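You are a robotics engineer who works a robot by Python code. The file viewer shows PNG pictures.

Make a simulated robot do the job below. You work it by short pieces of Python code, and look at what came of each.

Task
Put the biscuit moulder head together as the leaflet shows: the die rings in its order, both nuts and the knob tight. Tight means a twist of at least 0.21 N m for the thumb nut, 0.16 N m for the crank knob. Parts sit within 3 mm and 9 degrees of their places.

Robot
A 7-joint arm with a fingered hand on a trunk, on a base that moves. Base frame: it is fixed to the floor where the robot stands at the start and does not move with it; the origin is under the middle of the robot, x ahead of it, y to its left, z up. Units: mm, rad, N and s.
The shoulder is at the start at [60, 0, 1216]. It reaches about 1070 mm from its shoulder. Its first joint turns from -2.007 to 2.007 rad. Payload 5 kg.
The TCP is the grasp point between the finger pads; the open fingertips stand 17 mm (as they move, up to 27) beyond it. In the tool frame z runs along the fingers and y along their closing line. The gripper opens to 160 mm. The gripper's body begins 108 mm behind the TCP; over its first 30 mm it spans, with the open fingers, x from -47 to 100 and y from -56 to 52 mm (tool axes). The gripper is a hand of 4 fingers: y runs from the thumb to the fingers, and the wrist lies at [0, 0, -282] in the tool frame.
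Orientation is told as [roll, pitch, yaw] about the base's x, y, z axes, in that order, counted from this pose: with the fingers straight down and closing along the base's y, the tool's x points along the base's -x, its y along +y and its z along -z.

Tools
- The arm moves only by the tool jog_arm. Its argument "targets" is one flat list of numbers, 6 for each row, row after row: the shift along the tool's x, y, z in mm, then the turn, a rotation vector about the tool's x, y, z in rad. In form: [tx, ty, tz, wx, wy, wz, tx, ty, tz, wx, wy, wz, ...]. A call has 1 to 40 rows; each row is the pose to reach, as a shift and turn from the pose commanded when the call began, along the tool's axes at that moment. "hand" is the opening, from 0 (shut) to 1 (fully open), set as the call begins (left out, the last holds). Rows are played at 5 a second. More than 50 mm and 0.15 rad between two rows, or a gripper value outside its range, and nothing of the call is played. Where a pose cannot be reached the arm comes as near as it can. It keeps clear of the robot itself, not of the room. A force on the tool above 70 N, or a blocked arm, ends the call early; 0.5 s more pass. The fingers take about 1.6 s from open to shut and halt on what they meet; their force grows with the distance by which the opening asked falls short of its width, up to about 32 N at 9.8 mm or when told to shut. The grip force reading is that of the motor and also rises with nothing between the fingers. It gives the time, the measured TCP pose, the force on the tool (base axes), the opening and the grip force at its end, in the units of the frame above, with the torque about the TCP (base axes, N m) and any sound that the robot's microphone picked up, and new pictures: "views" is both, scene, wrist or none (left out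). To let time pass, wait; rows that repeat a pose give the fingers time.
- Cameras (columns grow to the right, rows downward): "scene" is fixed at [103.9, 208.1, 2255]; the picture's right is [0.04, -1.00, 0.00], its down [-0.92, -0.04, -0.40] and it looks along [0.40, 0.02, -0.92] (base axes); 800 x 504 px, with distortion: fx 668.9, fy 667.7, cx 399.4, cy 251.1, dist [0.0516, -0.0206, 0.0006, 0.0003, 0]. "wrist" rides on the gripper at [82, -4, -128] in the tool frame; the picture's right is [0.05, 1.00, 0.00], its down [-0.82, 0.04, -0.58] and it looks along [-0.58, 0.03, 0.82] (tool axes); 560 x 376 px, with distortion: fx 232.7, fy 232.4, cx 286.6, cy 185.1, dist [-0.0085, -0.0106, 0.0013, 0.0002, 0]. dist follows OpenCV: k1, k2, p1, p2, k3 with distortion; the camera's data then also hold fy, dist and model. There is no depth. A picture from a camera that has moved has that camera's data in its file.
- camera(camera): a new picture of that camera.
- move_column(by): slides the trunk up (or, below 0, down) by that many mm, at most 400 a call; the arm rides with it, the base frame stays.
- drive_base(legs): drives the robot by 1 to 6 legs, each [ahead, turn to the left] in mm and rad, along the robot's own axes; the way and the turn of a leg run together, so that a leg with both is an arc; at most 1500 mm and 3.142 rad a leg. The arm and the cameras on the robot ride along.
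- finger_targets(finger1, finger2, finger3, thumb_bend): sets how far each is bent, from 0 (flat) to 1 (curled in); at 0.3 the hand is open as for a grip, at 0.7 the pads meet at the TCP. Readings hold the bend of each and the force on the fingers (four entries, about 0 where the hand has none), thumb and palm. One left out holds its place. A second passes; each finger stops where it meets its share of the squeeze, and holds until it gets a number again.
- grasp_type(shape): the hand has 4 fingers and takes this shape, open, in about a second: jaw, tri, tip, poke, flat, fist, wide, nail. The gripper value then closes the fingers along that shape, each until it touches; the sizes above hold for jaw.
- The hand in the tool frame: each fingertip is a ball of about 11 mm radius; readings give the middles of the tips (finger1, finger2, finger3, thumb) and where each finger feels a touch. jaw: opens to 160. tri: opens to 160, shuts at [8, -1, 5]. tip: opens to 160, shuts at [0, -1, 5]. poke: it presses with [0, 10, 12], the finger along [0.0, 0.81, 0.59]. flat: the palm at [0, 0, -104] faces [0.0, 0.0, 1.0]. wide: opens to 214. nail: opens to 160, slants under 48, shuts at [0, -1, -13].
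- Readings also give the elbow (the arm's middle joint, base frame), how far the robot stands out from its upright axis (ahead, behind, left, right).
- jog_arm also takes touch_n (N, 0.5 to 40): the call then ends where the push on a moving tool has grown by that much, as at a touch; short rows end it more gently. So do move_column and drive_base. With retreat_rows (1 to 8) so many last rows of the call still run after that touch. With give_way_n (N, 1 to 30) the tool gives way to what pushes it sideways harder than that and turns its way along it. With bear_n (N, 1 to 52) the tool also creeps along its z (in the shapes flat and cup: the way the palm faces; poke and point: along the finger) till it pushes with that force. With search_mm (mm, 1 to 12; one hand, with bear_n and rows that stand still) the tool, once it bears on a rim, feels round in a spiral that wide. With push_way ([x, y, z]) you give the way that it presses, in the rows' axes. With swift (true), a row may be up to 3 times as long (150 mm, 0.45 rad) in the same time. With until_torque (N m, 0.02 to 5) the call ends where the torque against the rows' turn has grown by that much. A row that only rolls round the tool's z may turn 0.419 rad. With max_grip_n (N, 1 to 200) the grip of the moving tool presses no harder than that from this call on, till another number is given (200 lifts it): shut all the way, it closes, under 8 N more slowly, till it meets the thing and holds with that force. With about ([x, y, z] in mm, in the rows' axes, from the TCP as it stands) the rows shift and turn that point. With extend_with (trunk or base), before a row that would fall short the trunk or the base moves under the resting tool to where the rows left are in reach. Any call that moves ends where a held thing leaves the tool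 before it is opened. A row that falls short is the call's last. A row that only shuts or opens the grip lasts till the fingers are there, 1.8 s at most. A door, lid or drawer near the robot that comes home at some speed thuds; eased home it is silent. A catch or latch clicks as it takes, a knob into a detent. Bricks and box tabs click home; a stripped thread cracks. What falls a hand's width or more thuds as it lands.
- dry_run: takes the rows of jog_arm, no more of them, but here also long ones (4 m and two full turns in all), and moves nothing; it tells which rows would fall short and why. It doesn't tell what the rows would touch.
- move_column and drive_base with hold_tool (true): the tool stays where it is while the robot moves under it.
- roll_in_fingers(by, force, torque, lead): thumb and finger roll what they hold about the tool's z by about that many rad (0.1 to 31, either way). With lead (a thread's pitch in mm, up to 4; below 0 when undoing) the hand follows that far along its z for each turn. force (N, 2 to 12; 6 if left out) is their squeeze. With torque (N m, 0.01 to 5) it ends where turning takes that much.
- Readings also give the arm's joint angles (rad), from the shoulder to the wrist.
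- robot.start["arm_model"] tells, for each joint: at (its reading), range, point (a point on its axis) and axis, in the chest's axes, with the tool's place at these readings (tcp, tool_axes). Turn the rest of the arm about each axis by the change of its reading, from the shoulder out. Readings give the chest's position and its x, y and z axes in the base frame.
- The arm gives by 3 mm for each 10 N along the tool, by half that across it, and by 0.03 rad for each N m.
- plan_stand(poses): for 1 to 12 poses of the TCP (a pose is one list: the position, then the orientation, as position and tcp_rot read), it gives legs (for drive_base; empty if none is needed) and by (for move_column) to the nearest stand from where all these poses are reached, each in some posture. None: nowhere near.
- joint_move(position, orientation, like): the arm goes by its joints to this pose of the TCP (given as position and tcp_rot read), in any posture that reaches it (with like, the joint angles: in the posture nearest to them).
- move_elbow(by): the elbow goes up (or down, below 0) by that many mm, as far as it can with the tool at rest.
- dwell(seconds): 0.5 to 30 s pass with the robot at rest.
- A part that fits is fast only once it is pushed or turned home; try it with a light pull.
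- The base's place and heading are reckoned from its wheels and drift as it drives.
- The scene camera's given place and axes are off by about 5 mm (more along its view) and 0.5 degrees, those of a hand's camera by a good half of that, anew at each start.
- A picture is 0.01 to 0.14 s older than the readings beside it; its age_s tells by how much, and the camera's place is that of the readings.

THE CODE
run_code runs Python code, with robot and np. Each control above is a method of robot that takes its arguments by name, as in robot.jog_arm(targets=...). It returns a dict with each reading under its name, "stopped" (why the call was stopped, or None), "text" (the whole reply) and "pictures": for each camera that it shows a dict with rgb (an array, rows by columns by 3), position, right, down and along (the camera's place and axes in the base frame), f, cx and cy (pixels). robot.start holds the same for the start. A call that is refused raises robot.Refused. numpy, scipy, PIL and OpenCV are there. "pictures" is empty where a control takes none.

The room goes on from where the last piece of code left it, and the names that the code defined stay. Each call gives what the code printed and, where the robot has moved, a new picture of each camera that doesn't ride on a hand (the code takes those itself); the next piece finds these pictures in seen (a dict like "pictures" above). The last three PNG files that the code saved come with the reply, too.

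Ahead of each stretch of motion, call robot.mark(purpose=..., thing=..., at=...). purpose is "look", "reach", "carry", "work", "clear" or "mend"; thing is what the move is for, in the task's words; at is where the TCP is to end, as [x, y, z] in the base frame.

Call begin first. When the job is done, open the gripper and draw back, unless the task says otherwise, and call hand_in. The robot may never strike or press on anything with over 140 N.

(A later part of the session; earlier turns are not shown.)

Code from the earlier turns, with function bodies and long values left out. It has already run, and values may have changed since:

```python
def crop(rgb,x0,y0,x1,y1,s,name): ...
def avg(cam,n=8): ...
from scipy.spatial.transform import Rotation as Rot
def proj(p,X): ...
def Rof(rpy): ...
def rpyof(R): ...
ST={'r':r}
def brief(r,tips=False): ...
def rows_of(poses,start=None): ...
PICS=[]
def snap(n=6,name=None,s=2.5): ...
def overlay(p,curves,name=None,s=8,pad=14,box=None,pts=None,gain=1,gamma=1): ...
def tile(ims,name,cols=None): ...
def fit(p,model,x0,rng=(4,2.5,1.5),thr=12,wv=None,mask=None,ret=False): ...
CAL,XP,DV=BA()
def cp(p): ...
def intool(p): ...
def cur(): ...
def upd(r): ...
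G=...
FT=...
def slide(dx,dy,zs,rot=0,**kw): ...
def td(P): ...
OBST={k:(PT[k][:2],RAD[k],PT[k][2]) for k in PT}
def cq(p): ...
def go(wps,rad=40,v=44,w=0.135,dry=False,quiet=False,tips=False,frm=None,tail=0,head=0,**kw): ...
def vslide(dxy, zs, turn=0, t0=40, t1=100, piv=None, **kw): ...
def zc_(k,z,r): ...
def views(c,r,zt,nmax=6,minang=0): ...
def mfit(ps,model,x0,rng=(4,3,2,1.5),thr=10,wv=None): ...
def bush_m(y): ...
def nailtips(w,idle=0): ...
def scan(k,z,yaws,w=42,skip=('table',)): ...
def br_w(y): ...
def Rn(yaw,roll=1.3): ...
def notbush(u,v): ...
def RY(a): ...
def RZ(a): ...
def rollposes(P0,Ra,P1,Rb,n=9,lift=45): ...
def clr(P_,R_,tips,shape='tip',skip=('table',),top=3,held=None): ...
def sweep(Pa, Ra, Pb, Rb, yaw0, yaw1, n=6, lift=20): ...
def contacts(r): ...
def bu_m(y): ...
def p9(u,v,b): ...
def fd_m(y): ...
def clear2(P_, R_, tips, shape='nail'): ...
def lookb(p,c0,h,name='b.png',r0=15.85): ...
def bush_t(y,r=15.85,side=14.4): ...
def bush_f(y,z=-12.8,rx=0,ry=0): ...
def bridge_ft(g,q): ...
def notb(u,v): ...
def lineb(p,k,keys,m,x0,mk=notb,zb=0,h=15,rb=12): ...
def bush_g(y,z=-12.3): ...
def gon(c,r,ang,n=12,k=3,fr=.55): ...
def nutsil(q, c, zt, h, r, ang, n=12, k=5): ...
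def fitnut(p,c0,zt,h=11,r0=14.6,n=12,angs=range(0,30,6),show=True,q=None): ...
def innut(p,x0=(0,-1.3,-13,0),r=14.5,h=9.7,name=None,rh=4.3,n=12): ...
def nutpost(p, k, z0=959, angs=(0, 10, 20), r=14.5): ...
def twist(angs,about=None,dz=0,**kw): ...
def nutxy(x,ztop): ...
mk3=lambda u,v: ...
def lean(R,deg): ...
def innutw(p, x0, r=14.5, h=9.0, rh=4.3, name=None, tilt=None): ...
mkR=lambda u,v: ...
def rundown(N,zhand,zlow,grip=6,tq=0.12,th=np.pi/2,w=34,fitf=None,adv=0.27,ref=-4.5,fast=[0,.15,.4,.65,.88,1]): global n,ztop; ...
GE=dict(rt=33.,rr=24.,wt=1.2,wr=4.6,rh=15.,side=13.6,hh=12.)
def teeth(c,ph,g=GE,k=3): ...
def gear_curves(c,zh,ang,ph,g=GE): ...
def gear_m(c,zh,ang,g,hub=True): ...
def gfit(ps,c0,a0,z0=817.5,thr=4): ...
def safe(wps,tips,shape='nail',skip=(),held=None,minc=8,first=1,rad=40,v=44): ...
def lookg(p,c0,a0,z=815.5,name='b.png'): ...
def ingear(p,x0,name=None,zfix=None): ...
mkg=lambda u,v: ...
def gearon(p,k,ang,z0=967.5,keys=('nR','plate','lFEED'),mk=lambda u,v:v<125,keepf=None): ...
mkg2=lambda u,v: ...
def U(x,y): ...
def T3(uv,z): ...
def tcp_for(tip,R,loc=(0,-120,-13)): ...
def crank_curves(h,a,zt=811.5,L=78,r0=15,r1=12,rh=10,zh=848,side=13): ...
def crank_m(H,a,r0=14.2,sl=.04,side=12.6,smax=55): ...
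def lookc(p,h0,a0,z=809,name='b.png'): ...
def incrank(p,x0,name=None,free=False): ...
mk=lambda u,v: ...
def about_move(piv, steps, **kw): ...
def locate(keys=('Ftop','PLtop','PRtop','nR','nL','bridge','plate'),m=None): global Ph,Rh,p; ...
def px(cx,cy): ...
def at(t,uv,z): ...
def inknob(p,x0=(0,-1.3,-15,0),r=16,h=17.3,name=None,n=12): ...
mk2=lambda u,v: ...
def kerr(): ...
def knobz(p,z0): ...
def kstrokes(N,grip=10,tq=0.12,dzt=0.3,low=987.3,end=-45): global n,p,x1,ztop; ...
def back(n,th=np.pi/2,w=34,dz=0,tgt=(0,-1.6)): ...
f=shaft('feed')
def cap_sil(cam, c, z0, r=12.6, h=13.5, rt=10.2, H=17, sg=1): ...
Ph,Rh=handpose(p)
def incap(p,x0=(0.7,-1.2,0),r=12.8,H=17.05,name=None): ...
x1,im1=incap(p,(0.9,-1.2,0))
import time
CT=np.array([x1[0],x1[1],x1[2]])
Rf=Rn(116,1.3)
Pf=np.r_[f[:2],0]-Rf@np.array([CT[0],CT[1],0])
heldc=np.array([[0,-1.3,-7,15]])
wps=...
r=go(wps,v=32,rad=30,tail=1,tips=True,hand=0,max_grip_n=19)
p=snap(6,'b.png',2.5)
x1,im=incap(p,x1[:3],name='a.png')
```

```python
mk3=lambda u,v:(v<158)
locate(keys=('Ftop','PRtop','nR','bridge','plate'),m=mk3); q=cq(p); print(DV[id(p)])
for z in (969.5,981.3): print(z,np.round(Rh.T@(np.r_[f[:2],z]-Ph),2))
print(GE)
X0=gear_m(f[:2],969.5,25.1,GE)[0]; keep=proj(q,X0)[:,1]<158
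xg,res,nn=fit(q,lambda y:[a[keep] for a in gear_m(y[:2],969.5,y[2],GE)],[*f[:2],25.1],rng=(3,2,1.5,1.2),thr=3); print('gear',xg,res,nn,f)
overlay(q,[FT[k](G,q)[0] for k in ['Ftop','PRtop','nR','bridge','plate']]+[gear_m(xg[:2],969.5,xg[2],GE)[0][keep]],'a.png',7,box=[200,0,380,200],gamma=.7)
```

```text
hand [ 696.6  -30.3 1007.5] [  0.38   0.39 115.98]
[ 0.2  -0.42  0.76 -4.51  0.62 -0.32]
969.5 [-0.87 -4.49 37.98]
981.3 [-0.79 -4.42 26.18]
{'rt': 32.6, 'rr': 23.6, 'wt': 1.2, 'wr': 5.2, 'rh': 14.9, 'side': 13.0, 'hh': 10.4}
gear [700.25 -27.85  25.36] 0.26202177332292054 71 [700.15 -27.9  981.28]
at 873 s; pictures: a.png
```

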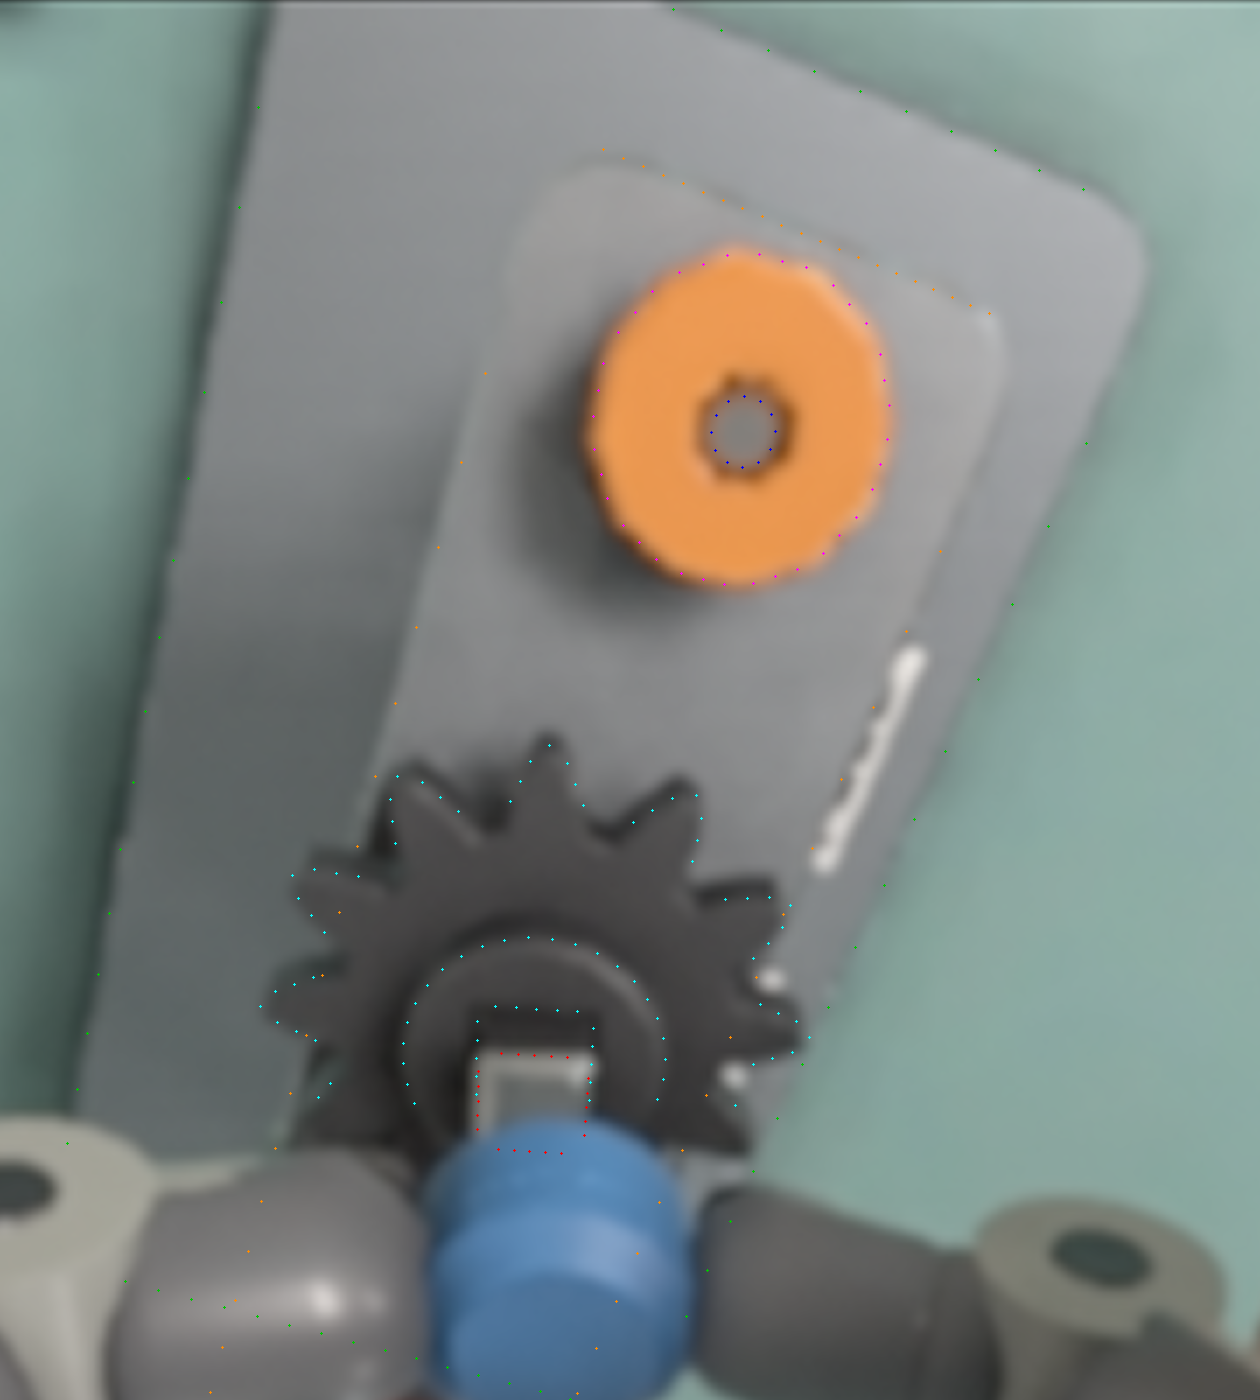

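```python
CT=np.array([-0.5,-1.3,1.0])
def cerr():
    c=Ph+Rh@CT; e=f[:2]-c[:2]; print('cap bottom',np.round(c,1),'err',np.round(e,2)); return e
e=cerr()
P,R=cur(); R2=R@Rot.from_euler('xy',[-0.6,-0.8],degrees=True).as_matrix(); print(np.degrees(rpyof(R)),np.degrees(rpyof(R2)))
R2=Rof(np.array(rpyof(R))+np.radians([0.6,-0.8,0]))
poses=[(P+[*(e*min(1,z/9)*0.9),-z],R2) for z in (3,9,16,20.5,22)]
r=robot.jog_arm(targets=rows_of(poses)); ST['cR']=R2; upd(r); brief(r)
locate(keys=('Ftop','PRtop','nR','bridge','plate'),m=mk3); q=cq(p); x1,im=incap(p,x1[:3]); e=cerr()
keep=proj(q,X0)[:,1]<158
xg,res,nn=fit(q,lambda y:[a[keep] for a in gear_m(y[:2],969.5,y[2],GE)],[*f[:2],25.1],rng=(3,2,1.5,1.2),thr=3); print('gear',xg,res,nn,f)
overlay(q,[FT[k](G,q)[0] for k in ['Ftop','PRtop','nR','bridge','plate']]+[gear_m(xg[:2],969.5,xg[2],GE)[0][keep]],'a.png',7,box=[200,0,380,220],gamma=.7)
```

```text
cap bottom [ 697.6  -29.3 1006.5] err [2.6 1.4]
[  1.3   0.  116. ] [  1.9   -0.8  115.98]
t 874.5 P [699.3, -28.0, 986.1] rpy [  1.1  -0.6 116. ] F [-0.4, -0.2, -0.7] M [-0.01, 0.01, 0.02] w 19.2 gf 18.9 q [-0.84  0.49 -0.92  2.23 -2.32 -0.84 -0.74] chestz 1217.3 ['touch: [-, [0.6, 11.0, -12.7], -, [-0.7, -14.1, -14.3]]', "joints allow a turn about the tool's z of: [4.014, -2.618]"]
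hand [700.4 -28.7 984.7] [  1.14  -0.47 115.88]
cap in hand [-5.9  -0.77 11.27 22.4 ] 0.11 24 ray [279.6 174.9]
cap bottom [701.4 -27.7 983.7] err [-1.22 -0.23]
gear [700.45 -27.86  25.02] 0.17251810919537391 43 [700.15 -27.9  981.28]
at 875 s; pictures: scene, a.png
```

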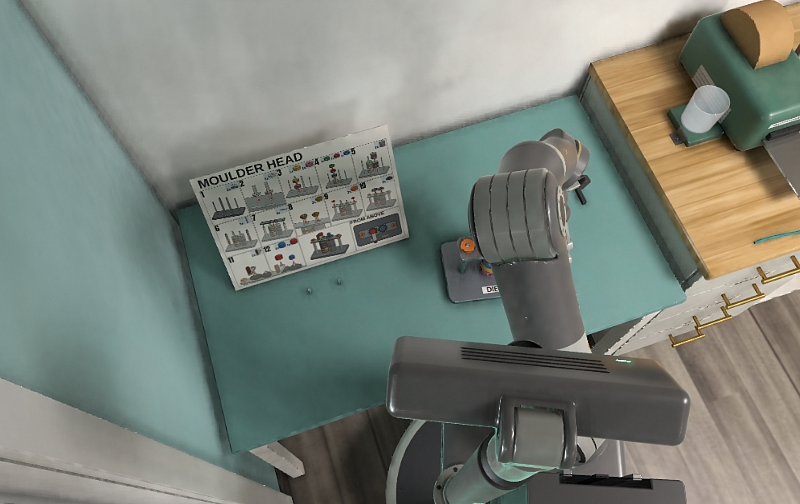

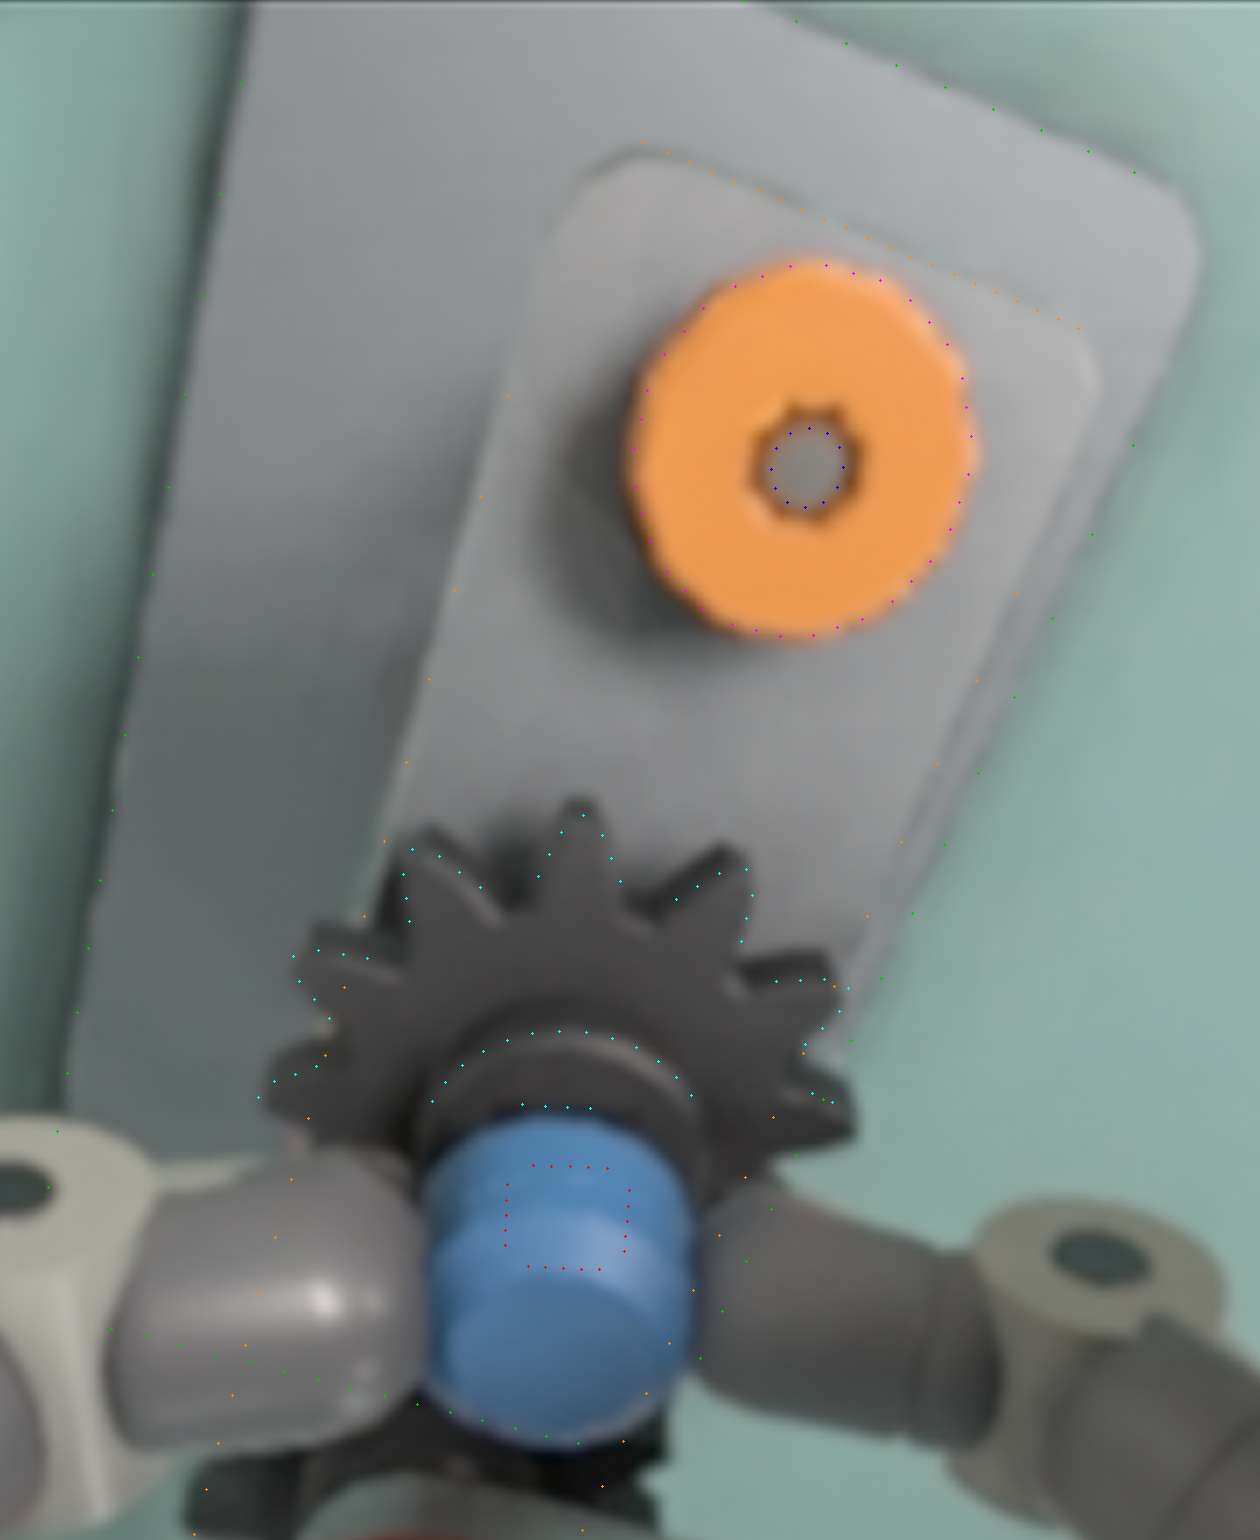

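```python
r=vslide((-1.0,-0.2),[0,1,2.2,3.5,5,6.5,8,9.5,11,12.5,14,15],touch_n=3); brief(r,True); contacts(r)
locate(keys=('PRtop','nR','bridge','plate'),m=mk3); q=cq(p); e=cerr()
def capray(p):
    t=intool(p); m=lambda y:cap_sil(t['position'],y[:2],1.0,y[2],H=y[3],sg=-1)
    x,res,k=fit(t,m,[-.5,-1.3,12.8,17.2],rng=(3,2,1.5,1.2),thr=4,wv=-np.array([-.3,-.7,1.])); print('cap (z fixed)',np.round(x,2),round(res,2),k); return x
capray(PICS[-2]); capray(p)
crop(p['rgb'],200,90,380,230,8,'a.png')
```

```text
t 877.4 P [699.4, -29.2, 973.2] rpy [  1.1  -0.6 116. ] F [-1.3, 0.6, 1.7] M [0.0, 0.01, -0.01] w 20.4 gf 18.9 q [-0.81  0.51 -0.89  2.24 -2.29 -0.81 -0.78] chestz 1217.3 ['touch: [-, [0.1, 11.3, -11.7], -, [-0.4, -14.0, -14.7]]', "joints allow a turn about the tool's z of: [4.014, -2.618]", "stopped in row 12: the force on the tool changed by as much as was asked; the commanded pose now lies on the row's line, as far along as the tool got"]
   tips [[30.0, 94.8, 4.8], [0.3, 18.8, -13.1], [-29.7, 108.7, -0.8], [-0.1, -23.9, -15.5]] ff [0.1, 18.6, 0.0, 0.1, 18.0, 0.1] bend [0.27, 0.72, 0.15, 0.54]
  finger 1 offset [ 6.62  3.47 -1.55] down deg 12 at [689.56 -34.26 985.12]
  finger 3 offset [-9.04 -4.07 -0.6 ] down deg 3 at [712.14 -22.71 987.62]
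hand [699.4 -29.2 973.6] [  1.11  -0.52 115.94]
cap bottom [700.4 -28.2 972.6] err [-0.21  0.26]
cap (z fixed) [-0.19 -0.97 12.66 18.81] 0.18 22
cap (z fixed) [-0.85 -1.15 12.91 17.95] 0.1 22
at 877 s; pictures: scene, a.png
```

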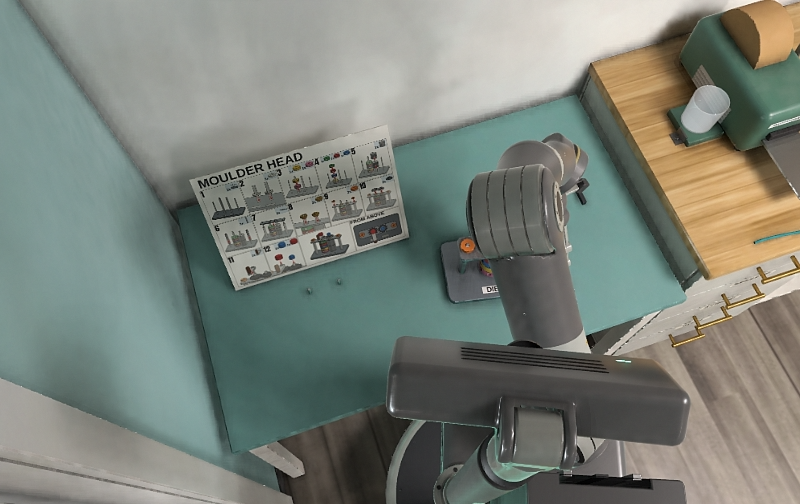

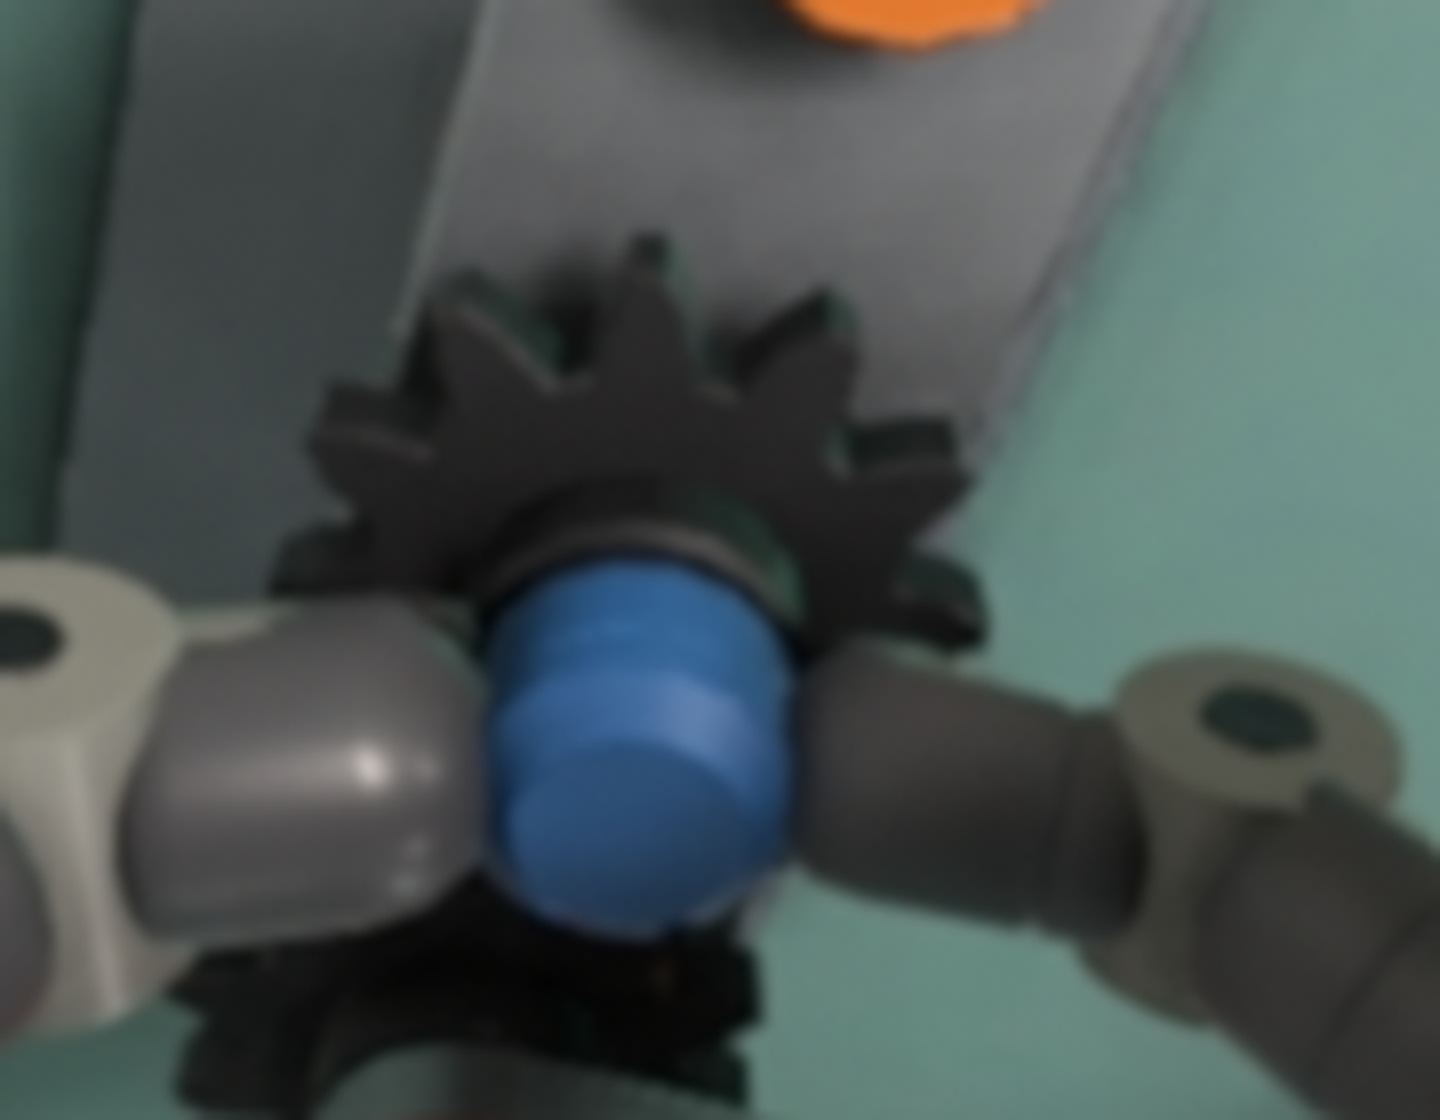

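```python
robot.mark(purpose="work",thing="cap",at=[700,-28,971])
pc0=p
r=vslide((-0.15,0.1),[0.3,1,2,3,4,5,6,7,8],touch_n=17,hand=0,max_grip_n=26); brief(r,True); contacts(r); print(r['text'][-260:])
locate(keys=('PRtop','nR','bridge','plate'),m=mk3); q=cq(p); e=cerr(); capray(p)
crop(p['rgb'],200,90,380,230,8,'a.png')
```

```text
t 879.5 P [698.9, -28.6, 971.3] rpy [  0.9  -0.5 116. ] F [-1.0, -0.8, 13.3] M [0.03, -0.06, 0.01] w 21.7 gf 26.1 q [-0.8   0.52 -0.88  2.24 -2.28 -0.8  -0.79] chestz 1217.4 ['touch: [-, [0.1, 11.5, -13.3], -, [0.5, -13.7, -16.0]]', "joints allow a turn about the tool's z of: [4.014, -2.618]", 'heard: snap']
   tips [[30.0, 94.8, 4.8], [0.6, 18.4, -13.1], [-29.7, 108.7, -0.8], [-0.5, -22.4, -15.5]] ff [0.0, 27.4, 0.0, 0.1, 26.9, 0.0] bend [0.27, 0.72, 0.15, 0.55]
  finger 1 offset [5.98 3.48 0.09] down deg -1 at [688.85 -33.74 984.78]
  finger 3 offset [-7.37 -4.72  0.63] down deg -4 at [711.71 -23.04 987.07]
8]
trunk travel left (down, up): [-827.0, 163.0]
robot x, y, heading: [235.3, -47.8, 0.01]
stands out: [553.0, 302.0, 345.0, 345.0]
chest position: [233.7, -43.8, 1217.4]
chest axes: [[1.0, 0.0048, 0.0006], [-0.0048, 1.0, 0.0], [-0.0006, 0.0, 1.0]]
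heard: snap
hand [699.7 -28.5 970. ] [  0.89  -0.48 115.94]
cap bottom [700.6 -27.5 969. ] err [-0.44 -0.45]
cap (z fixed) [-1.4  -0.1  12.37 17.2 ] 0.29 19
at 879 s; pictures: scene, a.png
```

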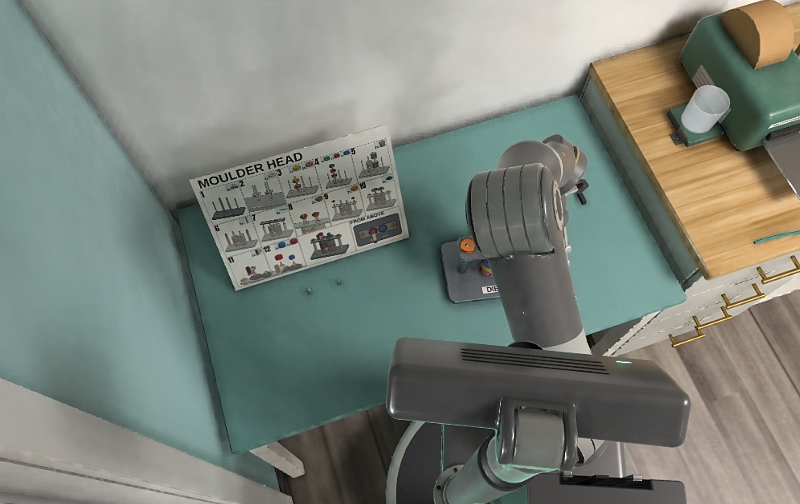

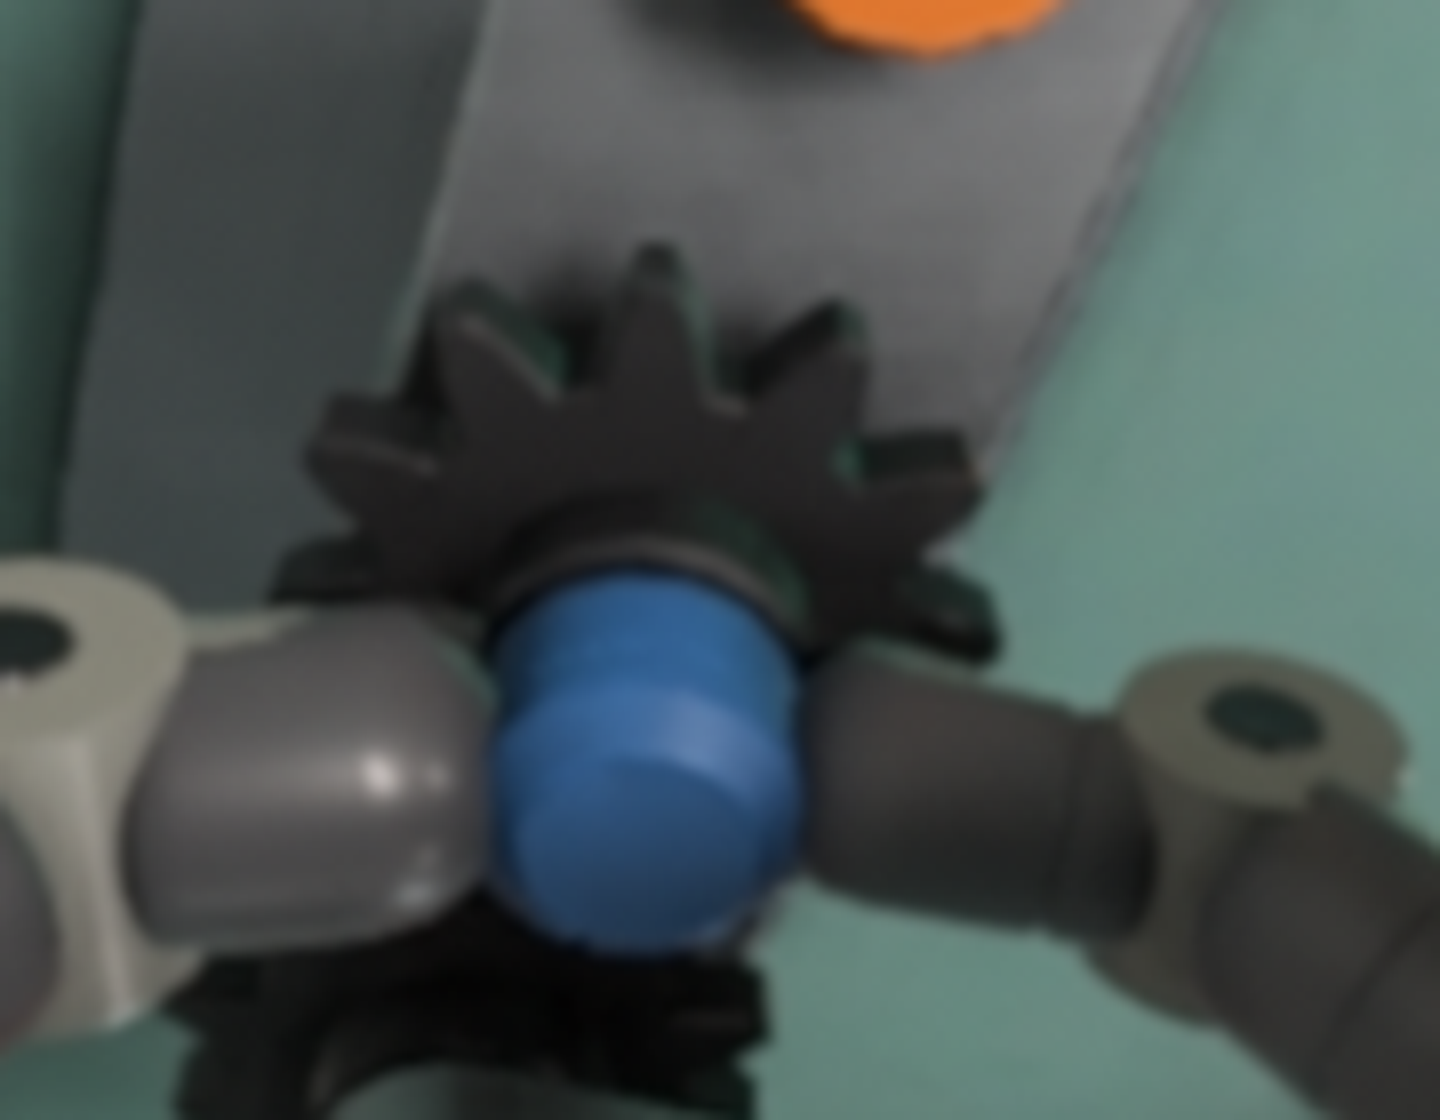

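```python
r=vslide((0,0),[-2,-4.2,-5.6,-6.2,-6.2,-6.2]); brief(r,True); contacts(r)
p=snap(6); capray(p); crop(p['rgb'],200,90,380,230,8,'a.png')
```

```text
t 880.7 P [699.0, -27.4, 971.9] rpy [  1.2  -0.7 116. ] F [-0.7, 0.2, -0.9] M [-0.01, -0.01, -0.05] w 19.9 gf 26.1 q [-0.81  0.52 -0.89  2.24 -2.29 -0.8  -0.78] chestz 1217.3 ['mean force: [-0.83, -0.55, -0.61]', 'touch: [-, [0.2, 11.9, -12.7], -, [-0.2, -13.9, -15.6]]', "joints allow a turn about the tool's z of: [4.014, -2.618]"]
   tips [[30.0, 94.8, 4.8], [0.5, 18.9, -12.6], [-29.7, 108.7, -0.8], [-0.5, -23.2, -15.3]] ff [0.1, 23.9, 0.0, 0.0, 22.3, 0.0] bend [0.27, 0.72, 0.15, 0.55]
  finger 1 offset [ 6.16  3.34 -0.04] down deg 0 at [688.71 -32.83 984.84]
  finger 3 offset [-8.22 -4.35  0.49] down deg -3 at [711.78 -21.16 987.21]
cap (z fixed) [-1.07 -0.66 12.99 18.02] 0.11 22
at 881 s; pictures: scene, a.png
```

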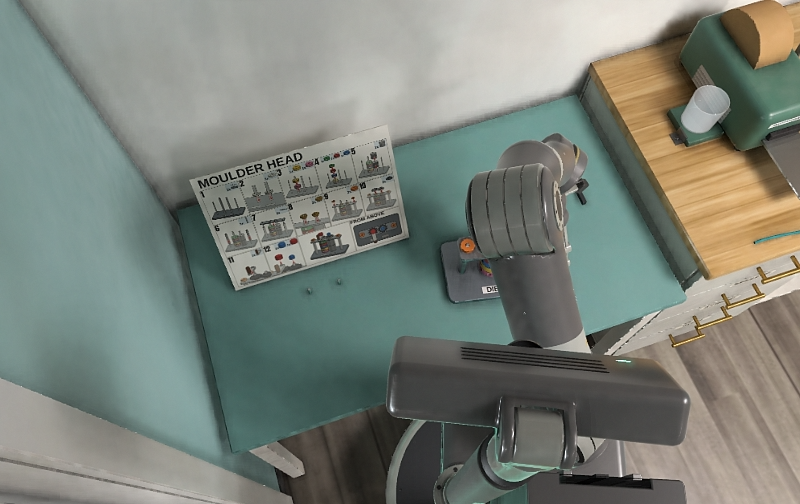

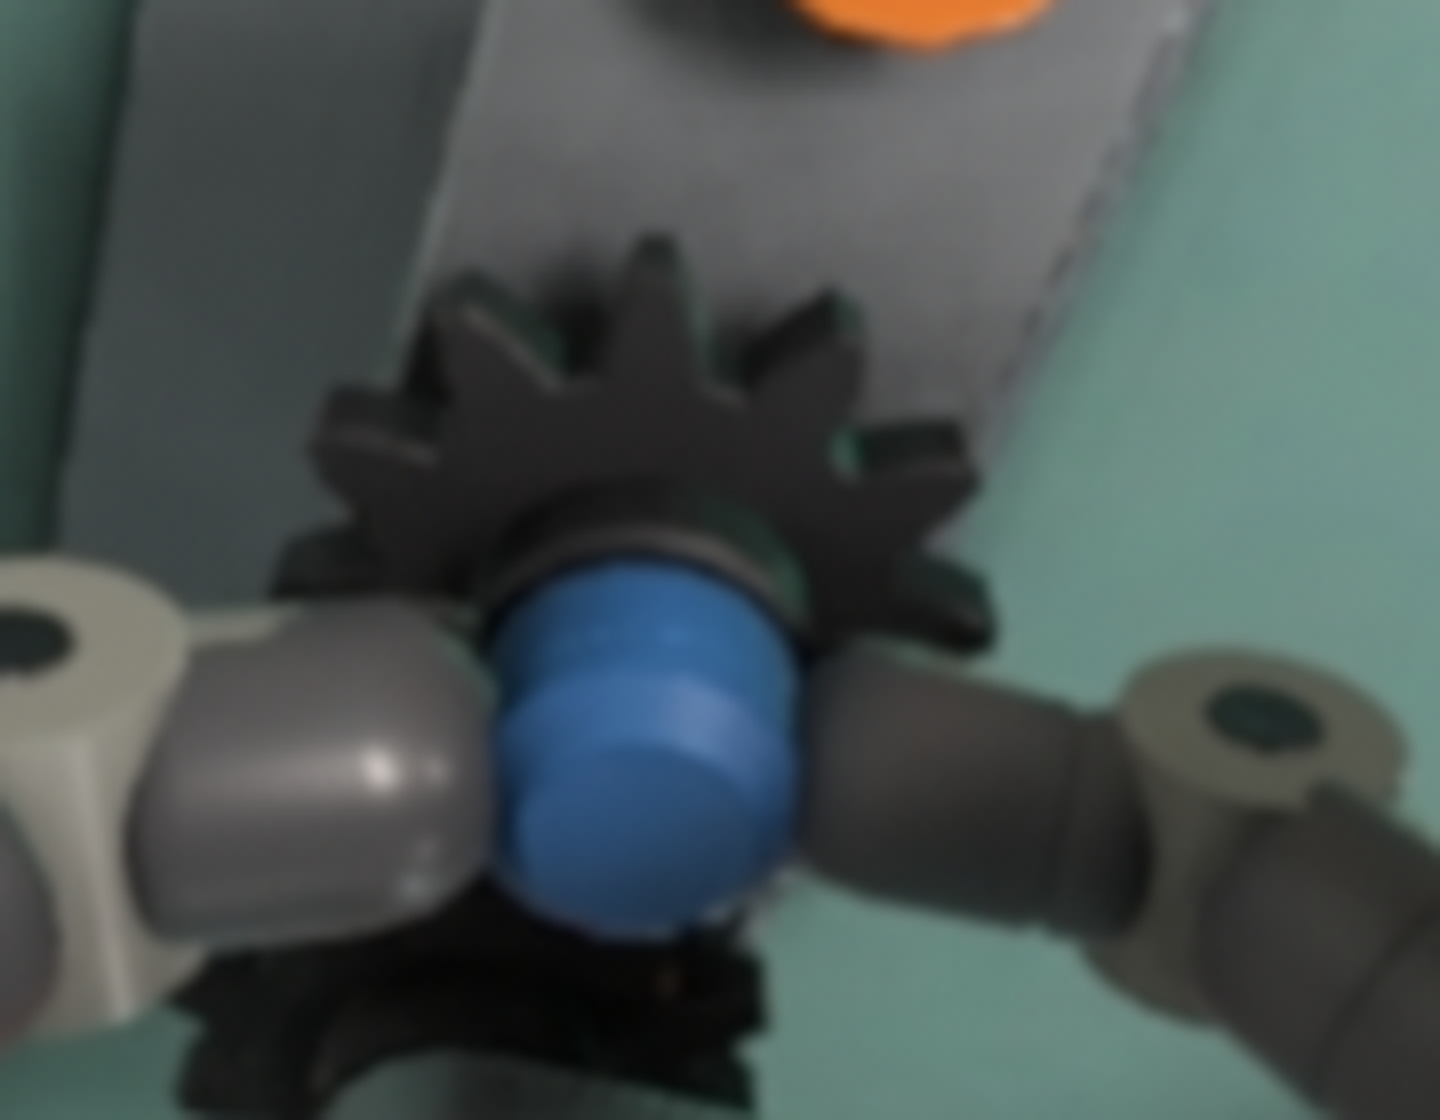

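```python
r=vslide((0,0),[-0.6,-1.2,-1.2,-1.2]); brief(r,True); contacts(r)
p=snap(6); capray(p); crop(p['rgb'],200,90,380,230,8,'a.png')
```

```text
t 881.6 P [699.6, -27.1, 971.9] rpy [  1.2  -0.6 116. ] F [2.8, 0.0, -2.5] M [0.01, -0.04, -0.04] w 19.4 gf 26.4 q [-0.81  0.51 -0.89  2.24 -2.29 -0.81 -0.78] chestz 1216.7 ['mean force: [1.13, -0.84, -2.57]', 'touch: [-, [0.0, 11.1, -11.8], -, [0.3, -14.4, -15.0]]', "joints allow a turn about the tool's z of: [4.014, -2.618]"]
   tips [[30.0, 94.8, 4.8], [0.5, 18.9, -12.6], [-29.7, 108.7, -0.8], [-0.5, -23.2, -15.3]] ff [0.0, 20.6, 0.0, 0.0, 22.4, 0.1] bend [0.27, 0.72, 0.15, 0.55]
  finger 1 offset [ 6.77  3.87 -0.96] down deg 7 at [689.91 -31.98 983.93]
  finger 3 offset [-7.56 -4.58 -0.12] down deg 1 at [713.02 -21.06 986.59]
cap (z fixed) [-0.38 -0.85 12.74 18.41] 0.22 22
at 882 s; pictures: scene, a.png
```

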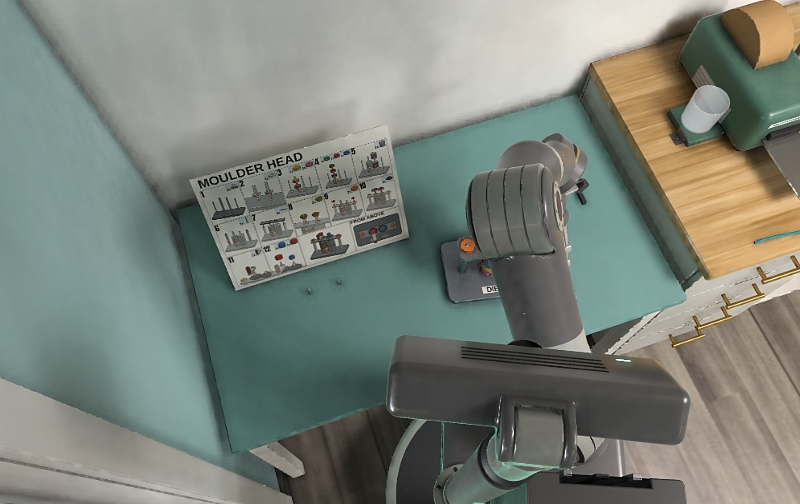

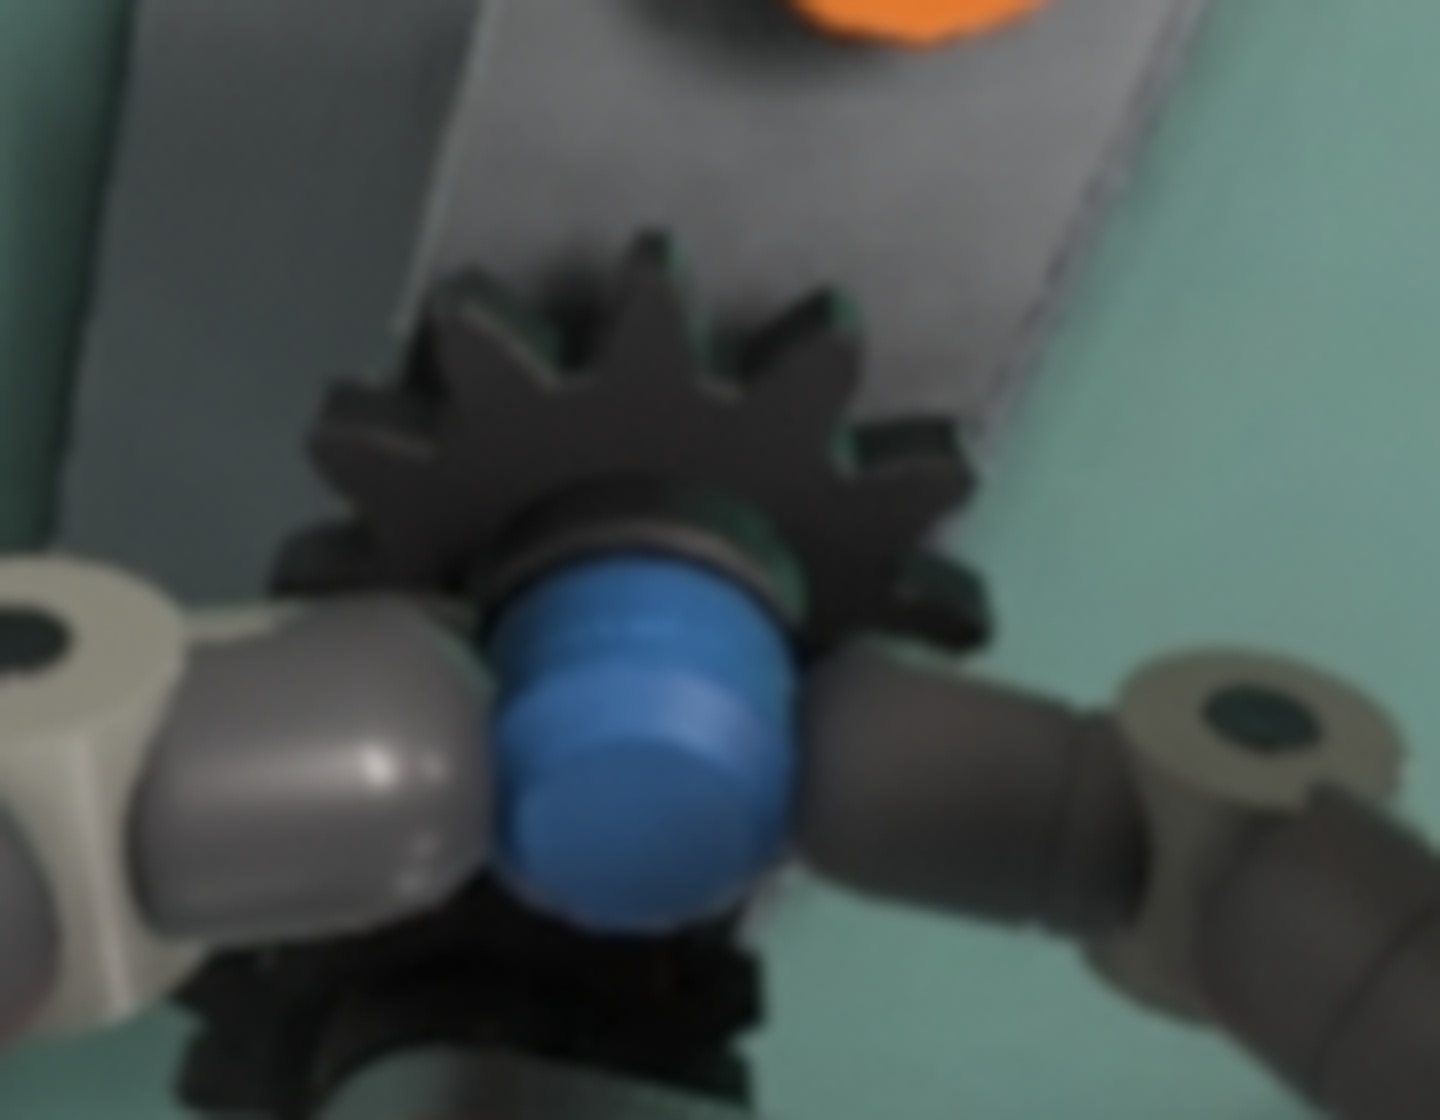

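```python
OBST['capf']=(f[:2],13,990)
Pe=np.array([650,-200,1110.]); print(td(Pe[None]))
robot.mark(purpose="clear",thing="cap",at=Pe.tolist())
r=vslide((0,0),[0.8,0.8,0,-4,-16,-36],hand=42/160); brief(r,True)
assert r['gripper_width']>36
P,R=cur(); wps=[(P+[0,-4,60],R),(Pe,Rn(112,0))]
opent=[[30,124,-15],[0,91,6],[-30,124,-15],[0,-93,4]]
safe(wps,opent,skip=('table',),rad=40,first=0,minc=3)
r=go(wps,rad=40,hand=1.0,tail=1,tips=True)
p=snap(10,'a.png',3)
S=avg('scene'); crop(S['rgb'],425,205,585,315,10,'b.png')
```

```text
[[-420.18   96.84]]
t 884.1 P [698.9, -28.8, 1008.3] rpy [  1.2  -0.6 116. ] F [0.0, -0.1, 0.7] M [-0.01, 0.0, 0.02] w 41.9 gf 0.0 q [-0.89  0.44 -0.98  2.22 -2.37 -0.88 -0.67] chestz 1216.7 ["joints allow a turn about the tool's z of: [3.84, -2.618]"]
   tips [[29.5, 123.7, -13.3], [0.9, 32.1, -11.6], [-29.8, 123.1, -14.9], [-0.1, -33.7, -13.2]] ff [0.0, 0.1, 0.0, 0.0, 0.0, 0.1] bend [0.02, 0.64, 0.02, 0.5]
7 [('handle', (61.8, 0, 19)), ('gearF', (62.5, 0, 24)), ('gearD', (64.8, 0, 24)), ('knobf', (65.6, 0, 24)), ('capf', (68.7, 0, 24))]
t 886.2 P [648.3, -200.0, 1111.8] rpy [ -1.    0.  112.2] F [-0.4, -0.2, -0.9] M [-0.02, -0.02, 0.01] w 159.1 gf 0.1 q [-0.98  0.25 -1.54  2.21 -2.52 -1.1  -0.83] chestz 1216.9 ["joints allow a turn about the tool's z of: [4.189, -2.443]"]
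   tips [[29.5, 123.7, -13.3], [0.1, 91.1, 6.0], [-29.8, 123.1, -14.9], [0.4, -93.0, 4.2]] ff [0.1, 0.0, 0.1, 0.0, 0.0, 0.1] bend [0.02, 0.3, 0.02, 0.3]
0.7174474843476893
at 886 s; pictures: scene, a.png, b.png
```

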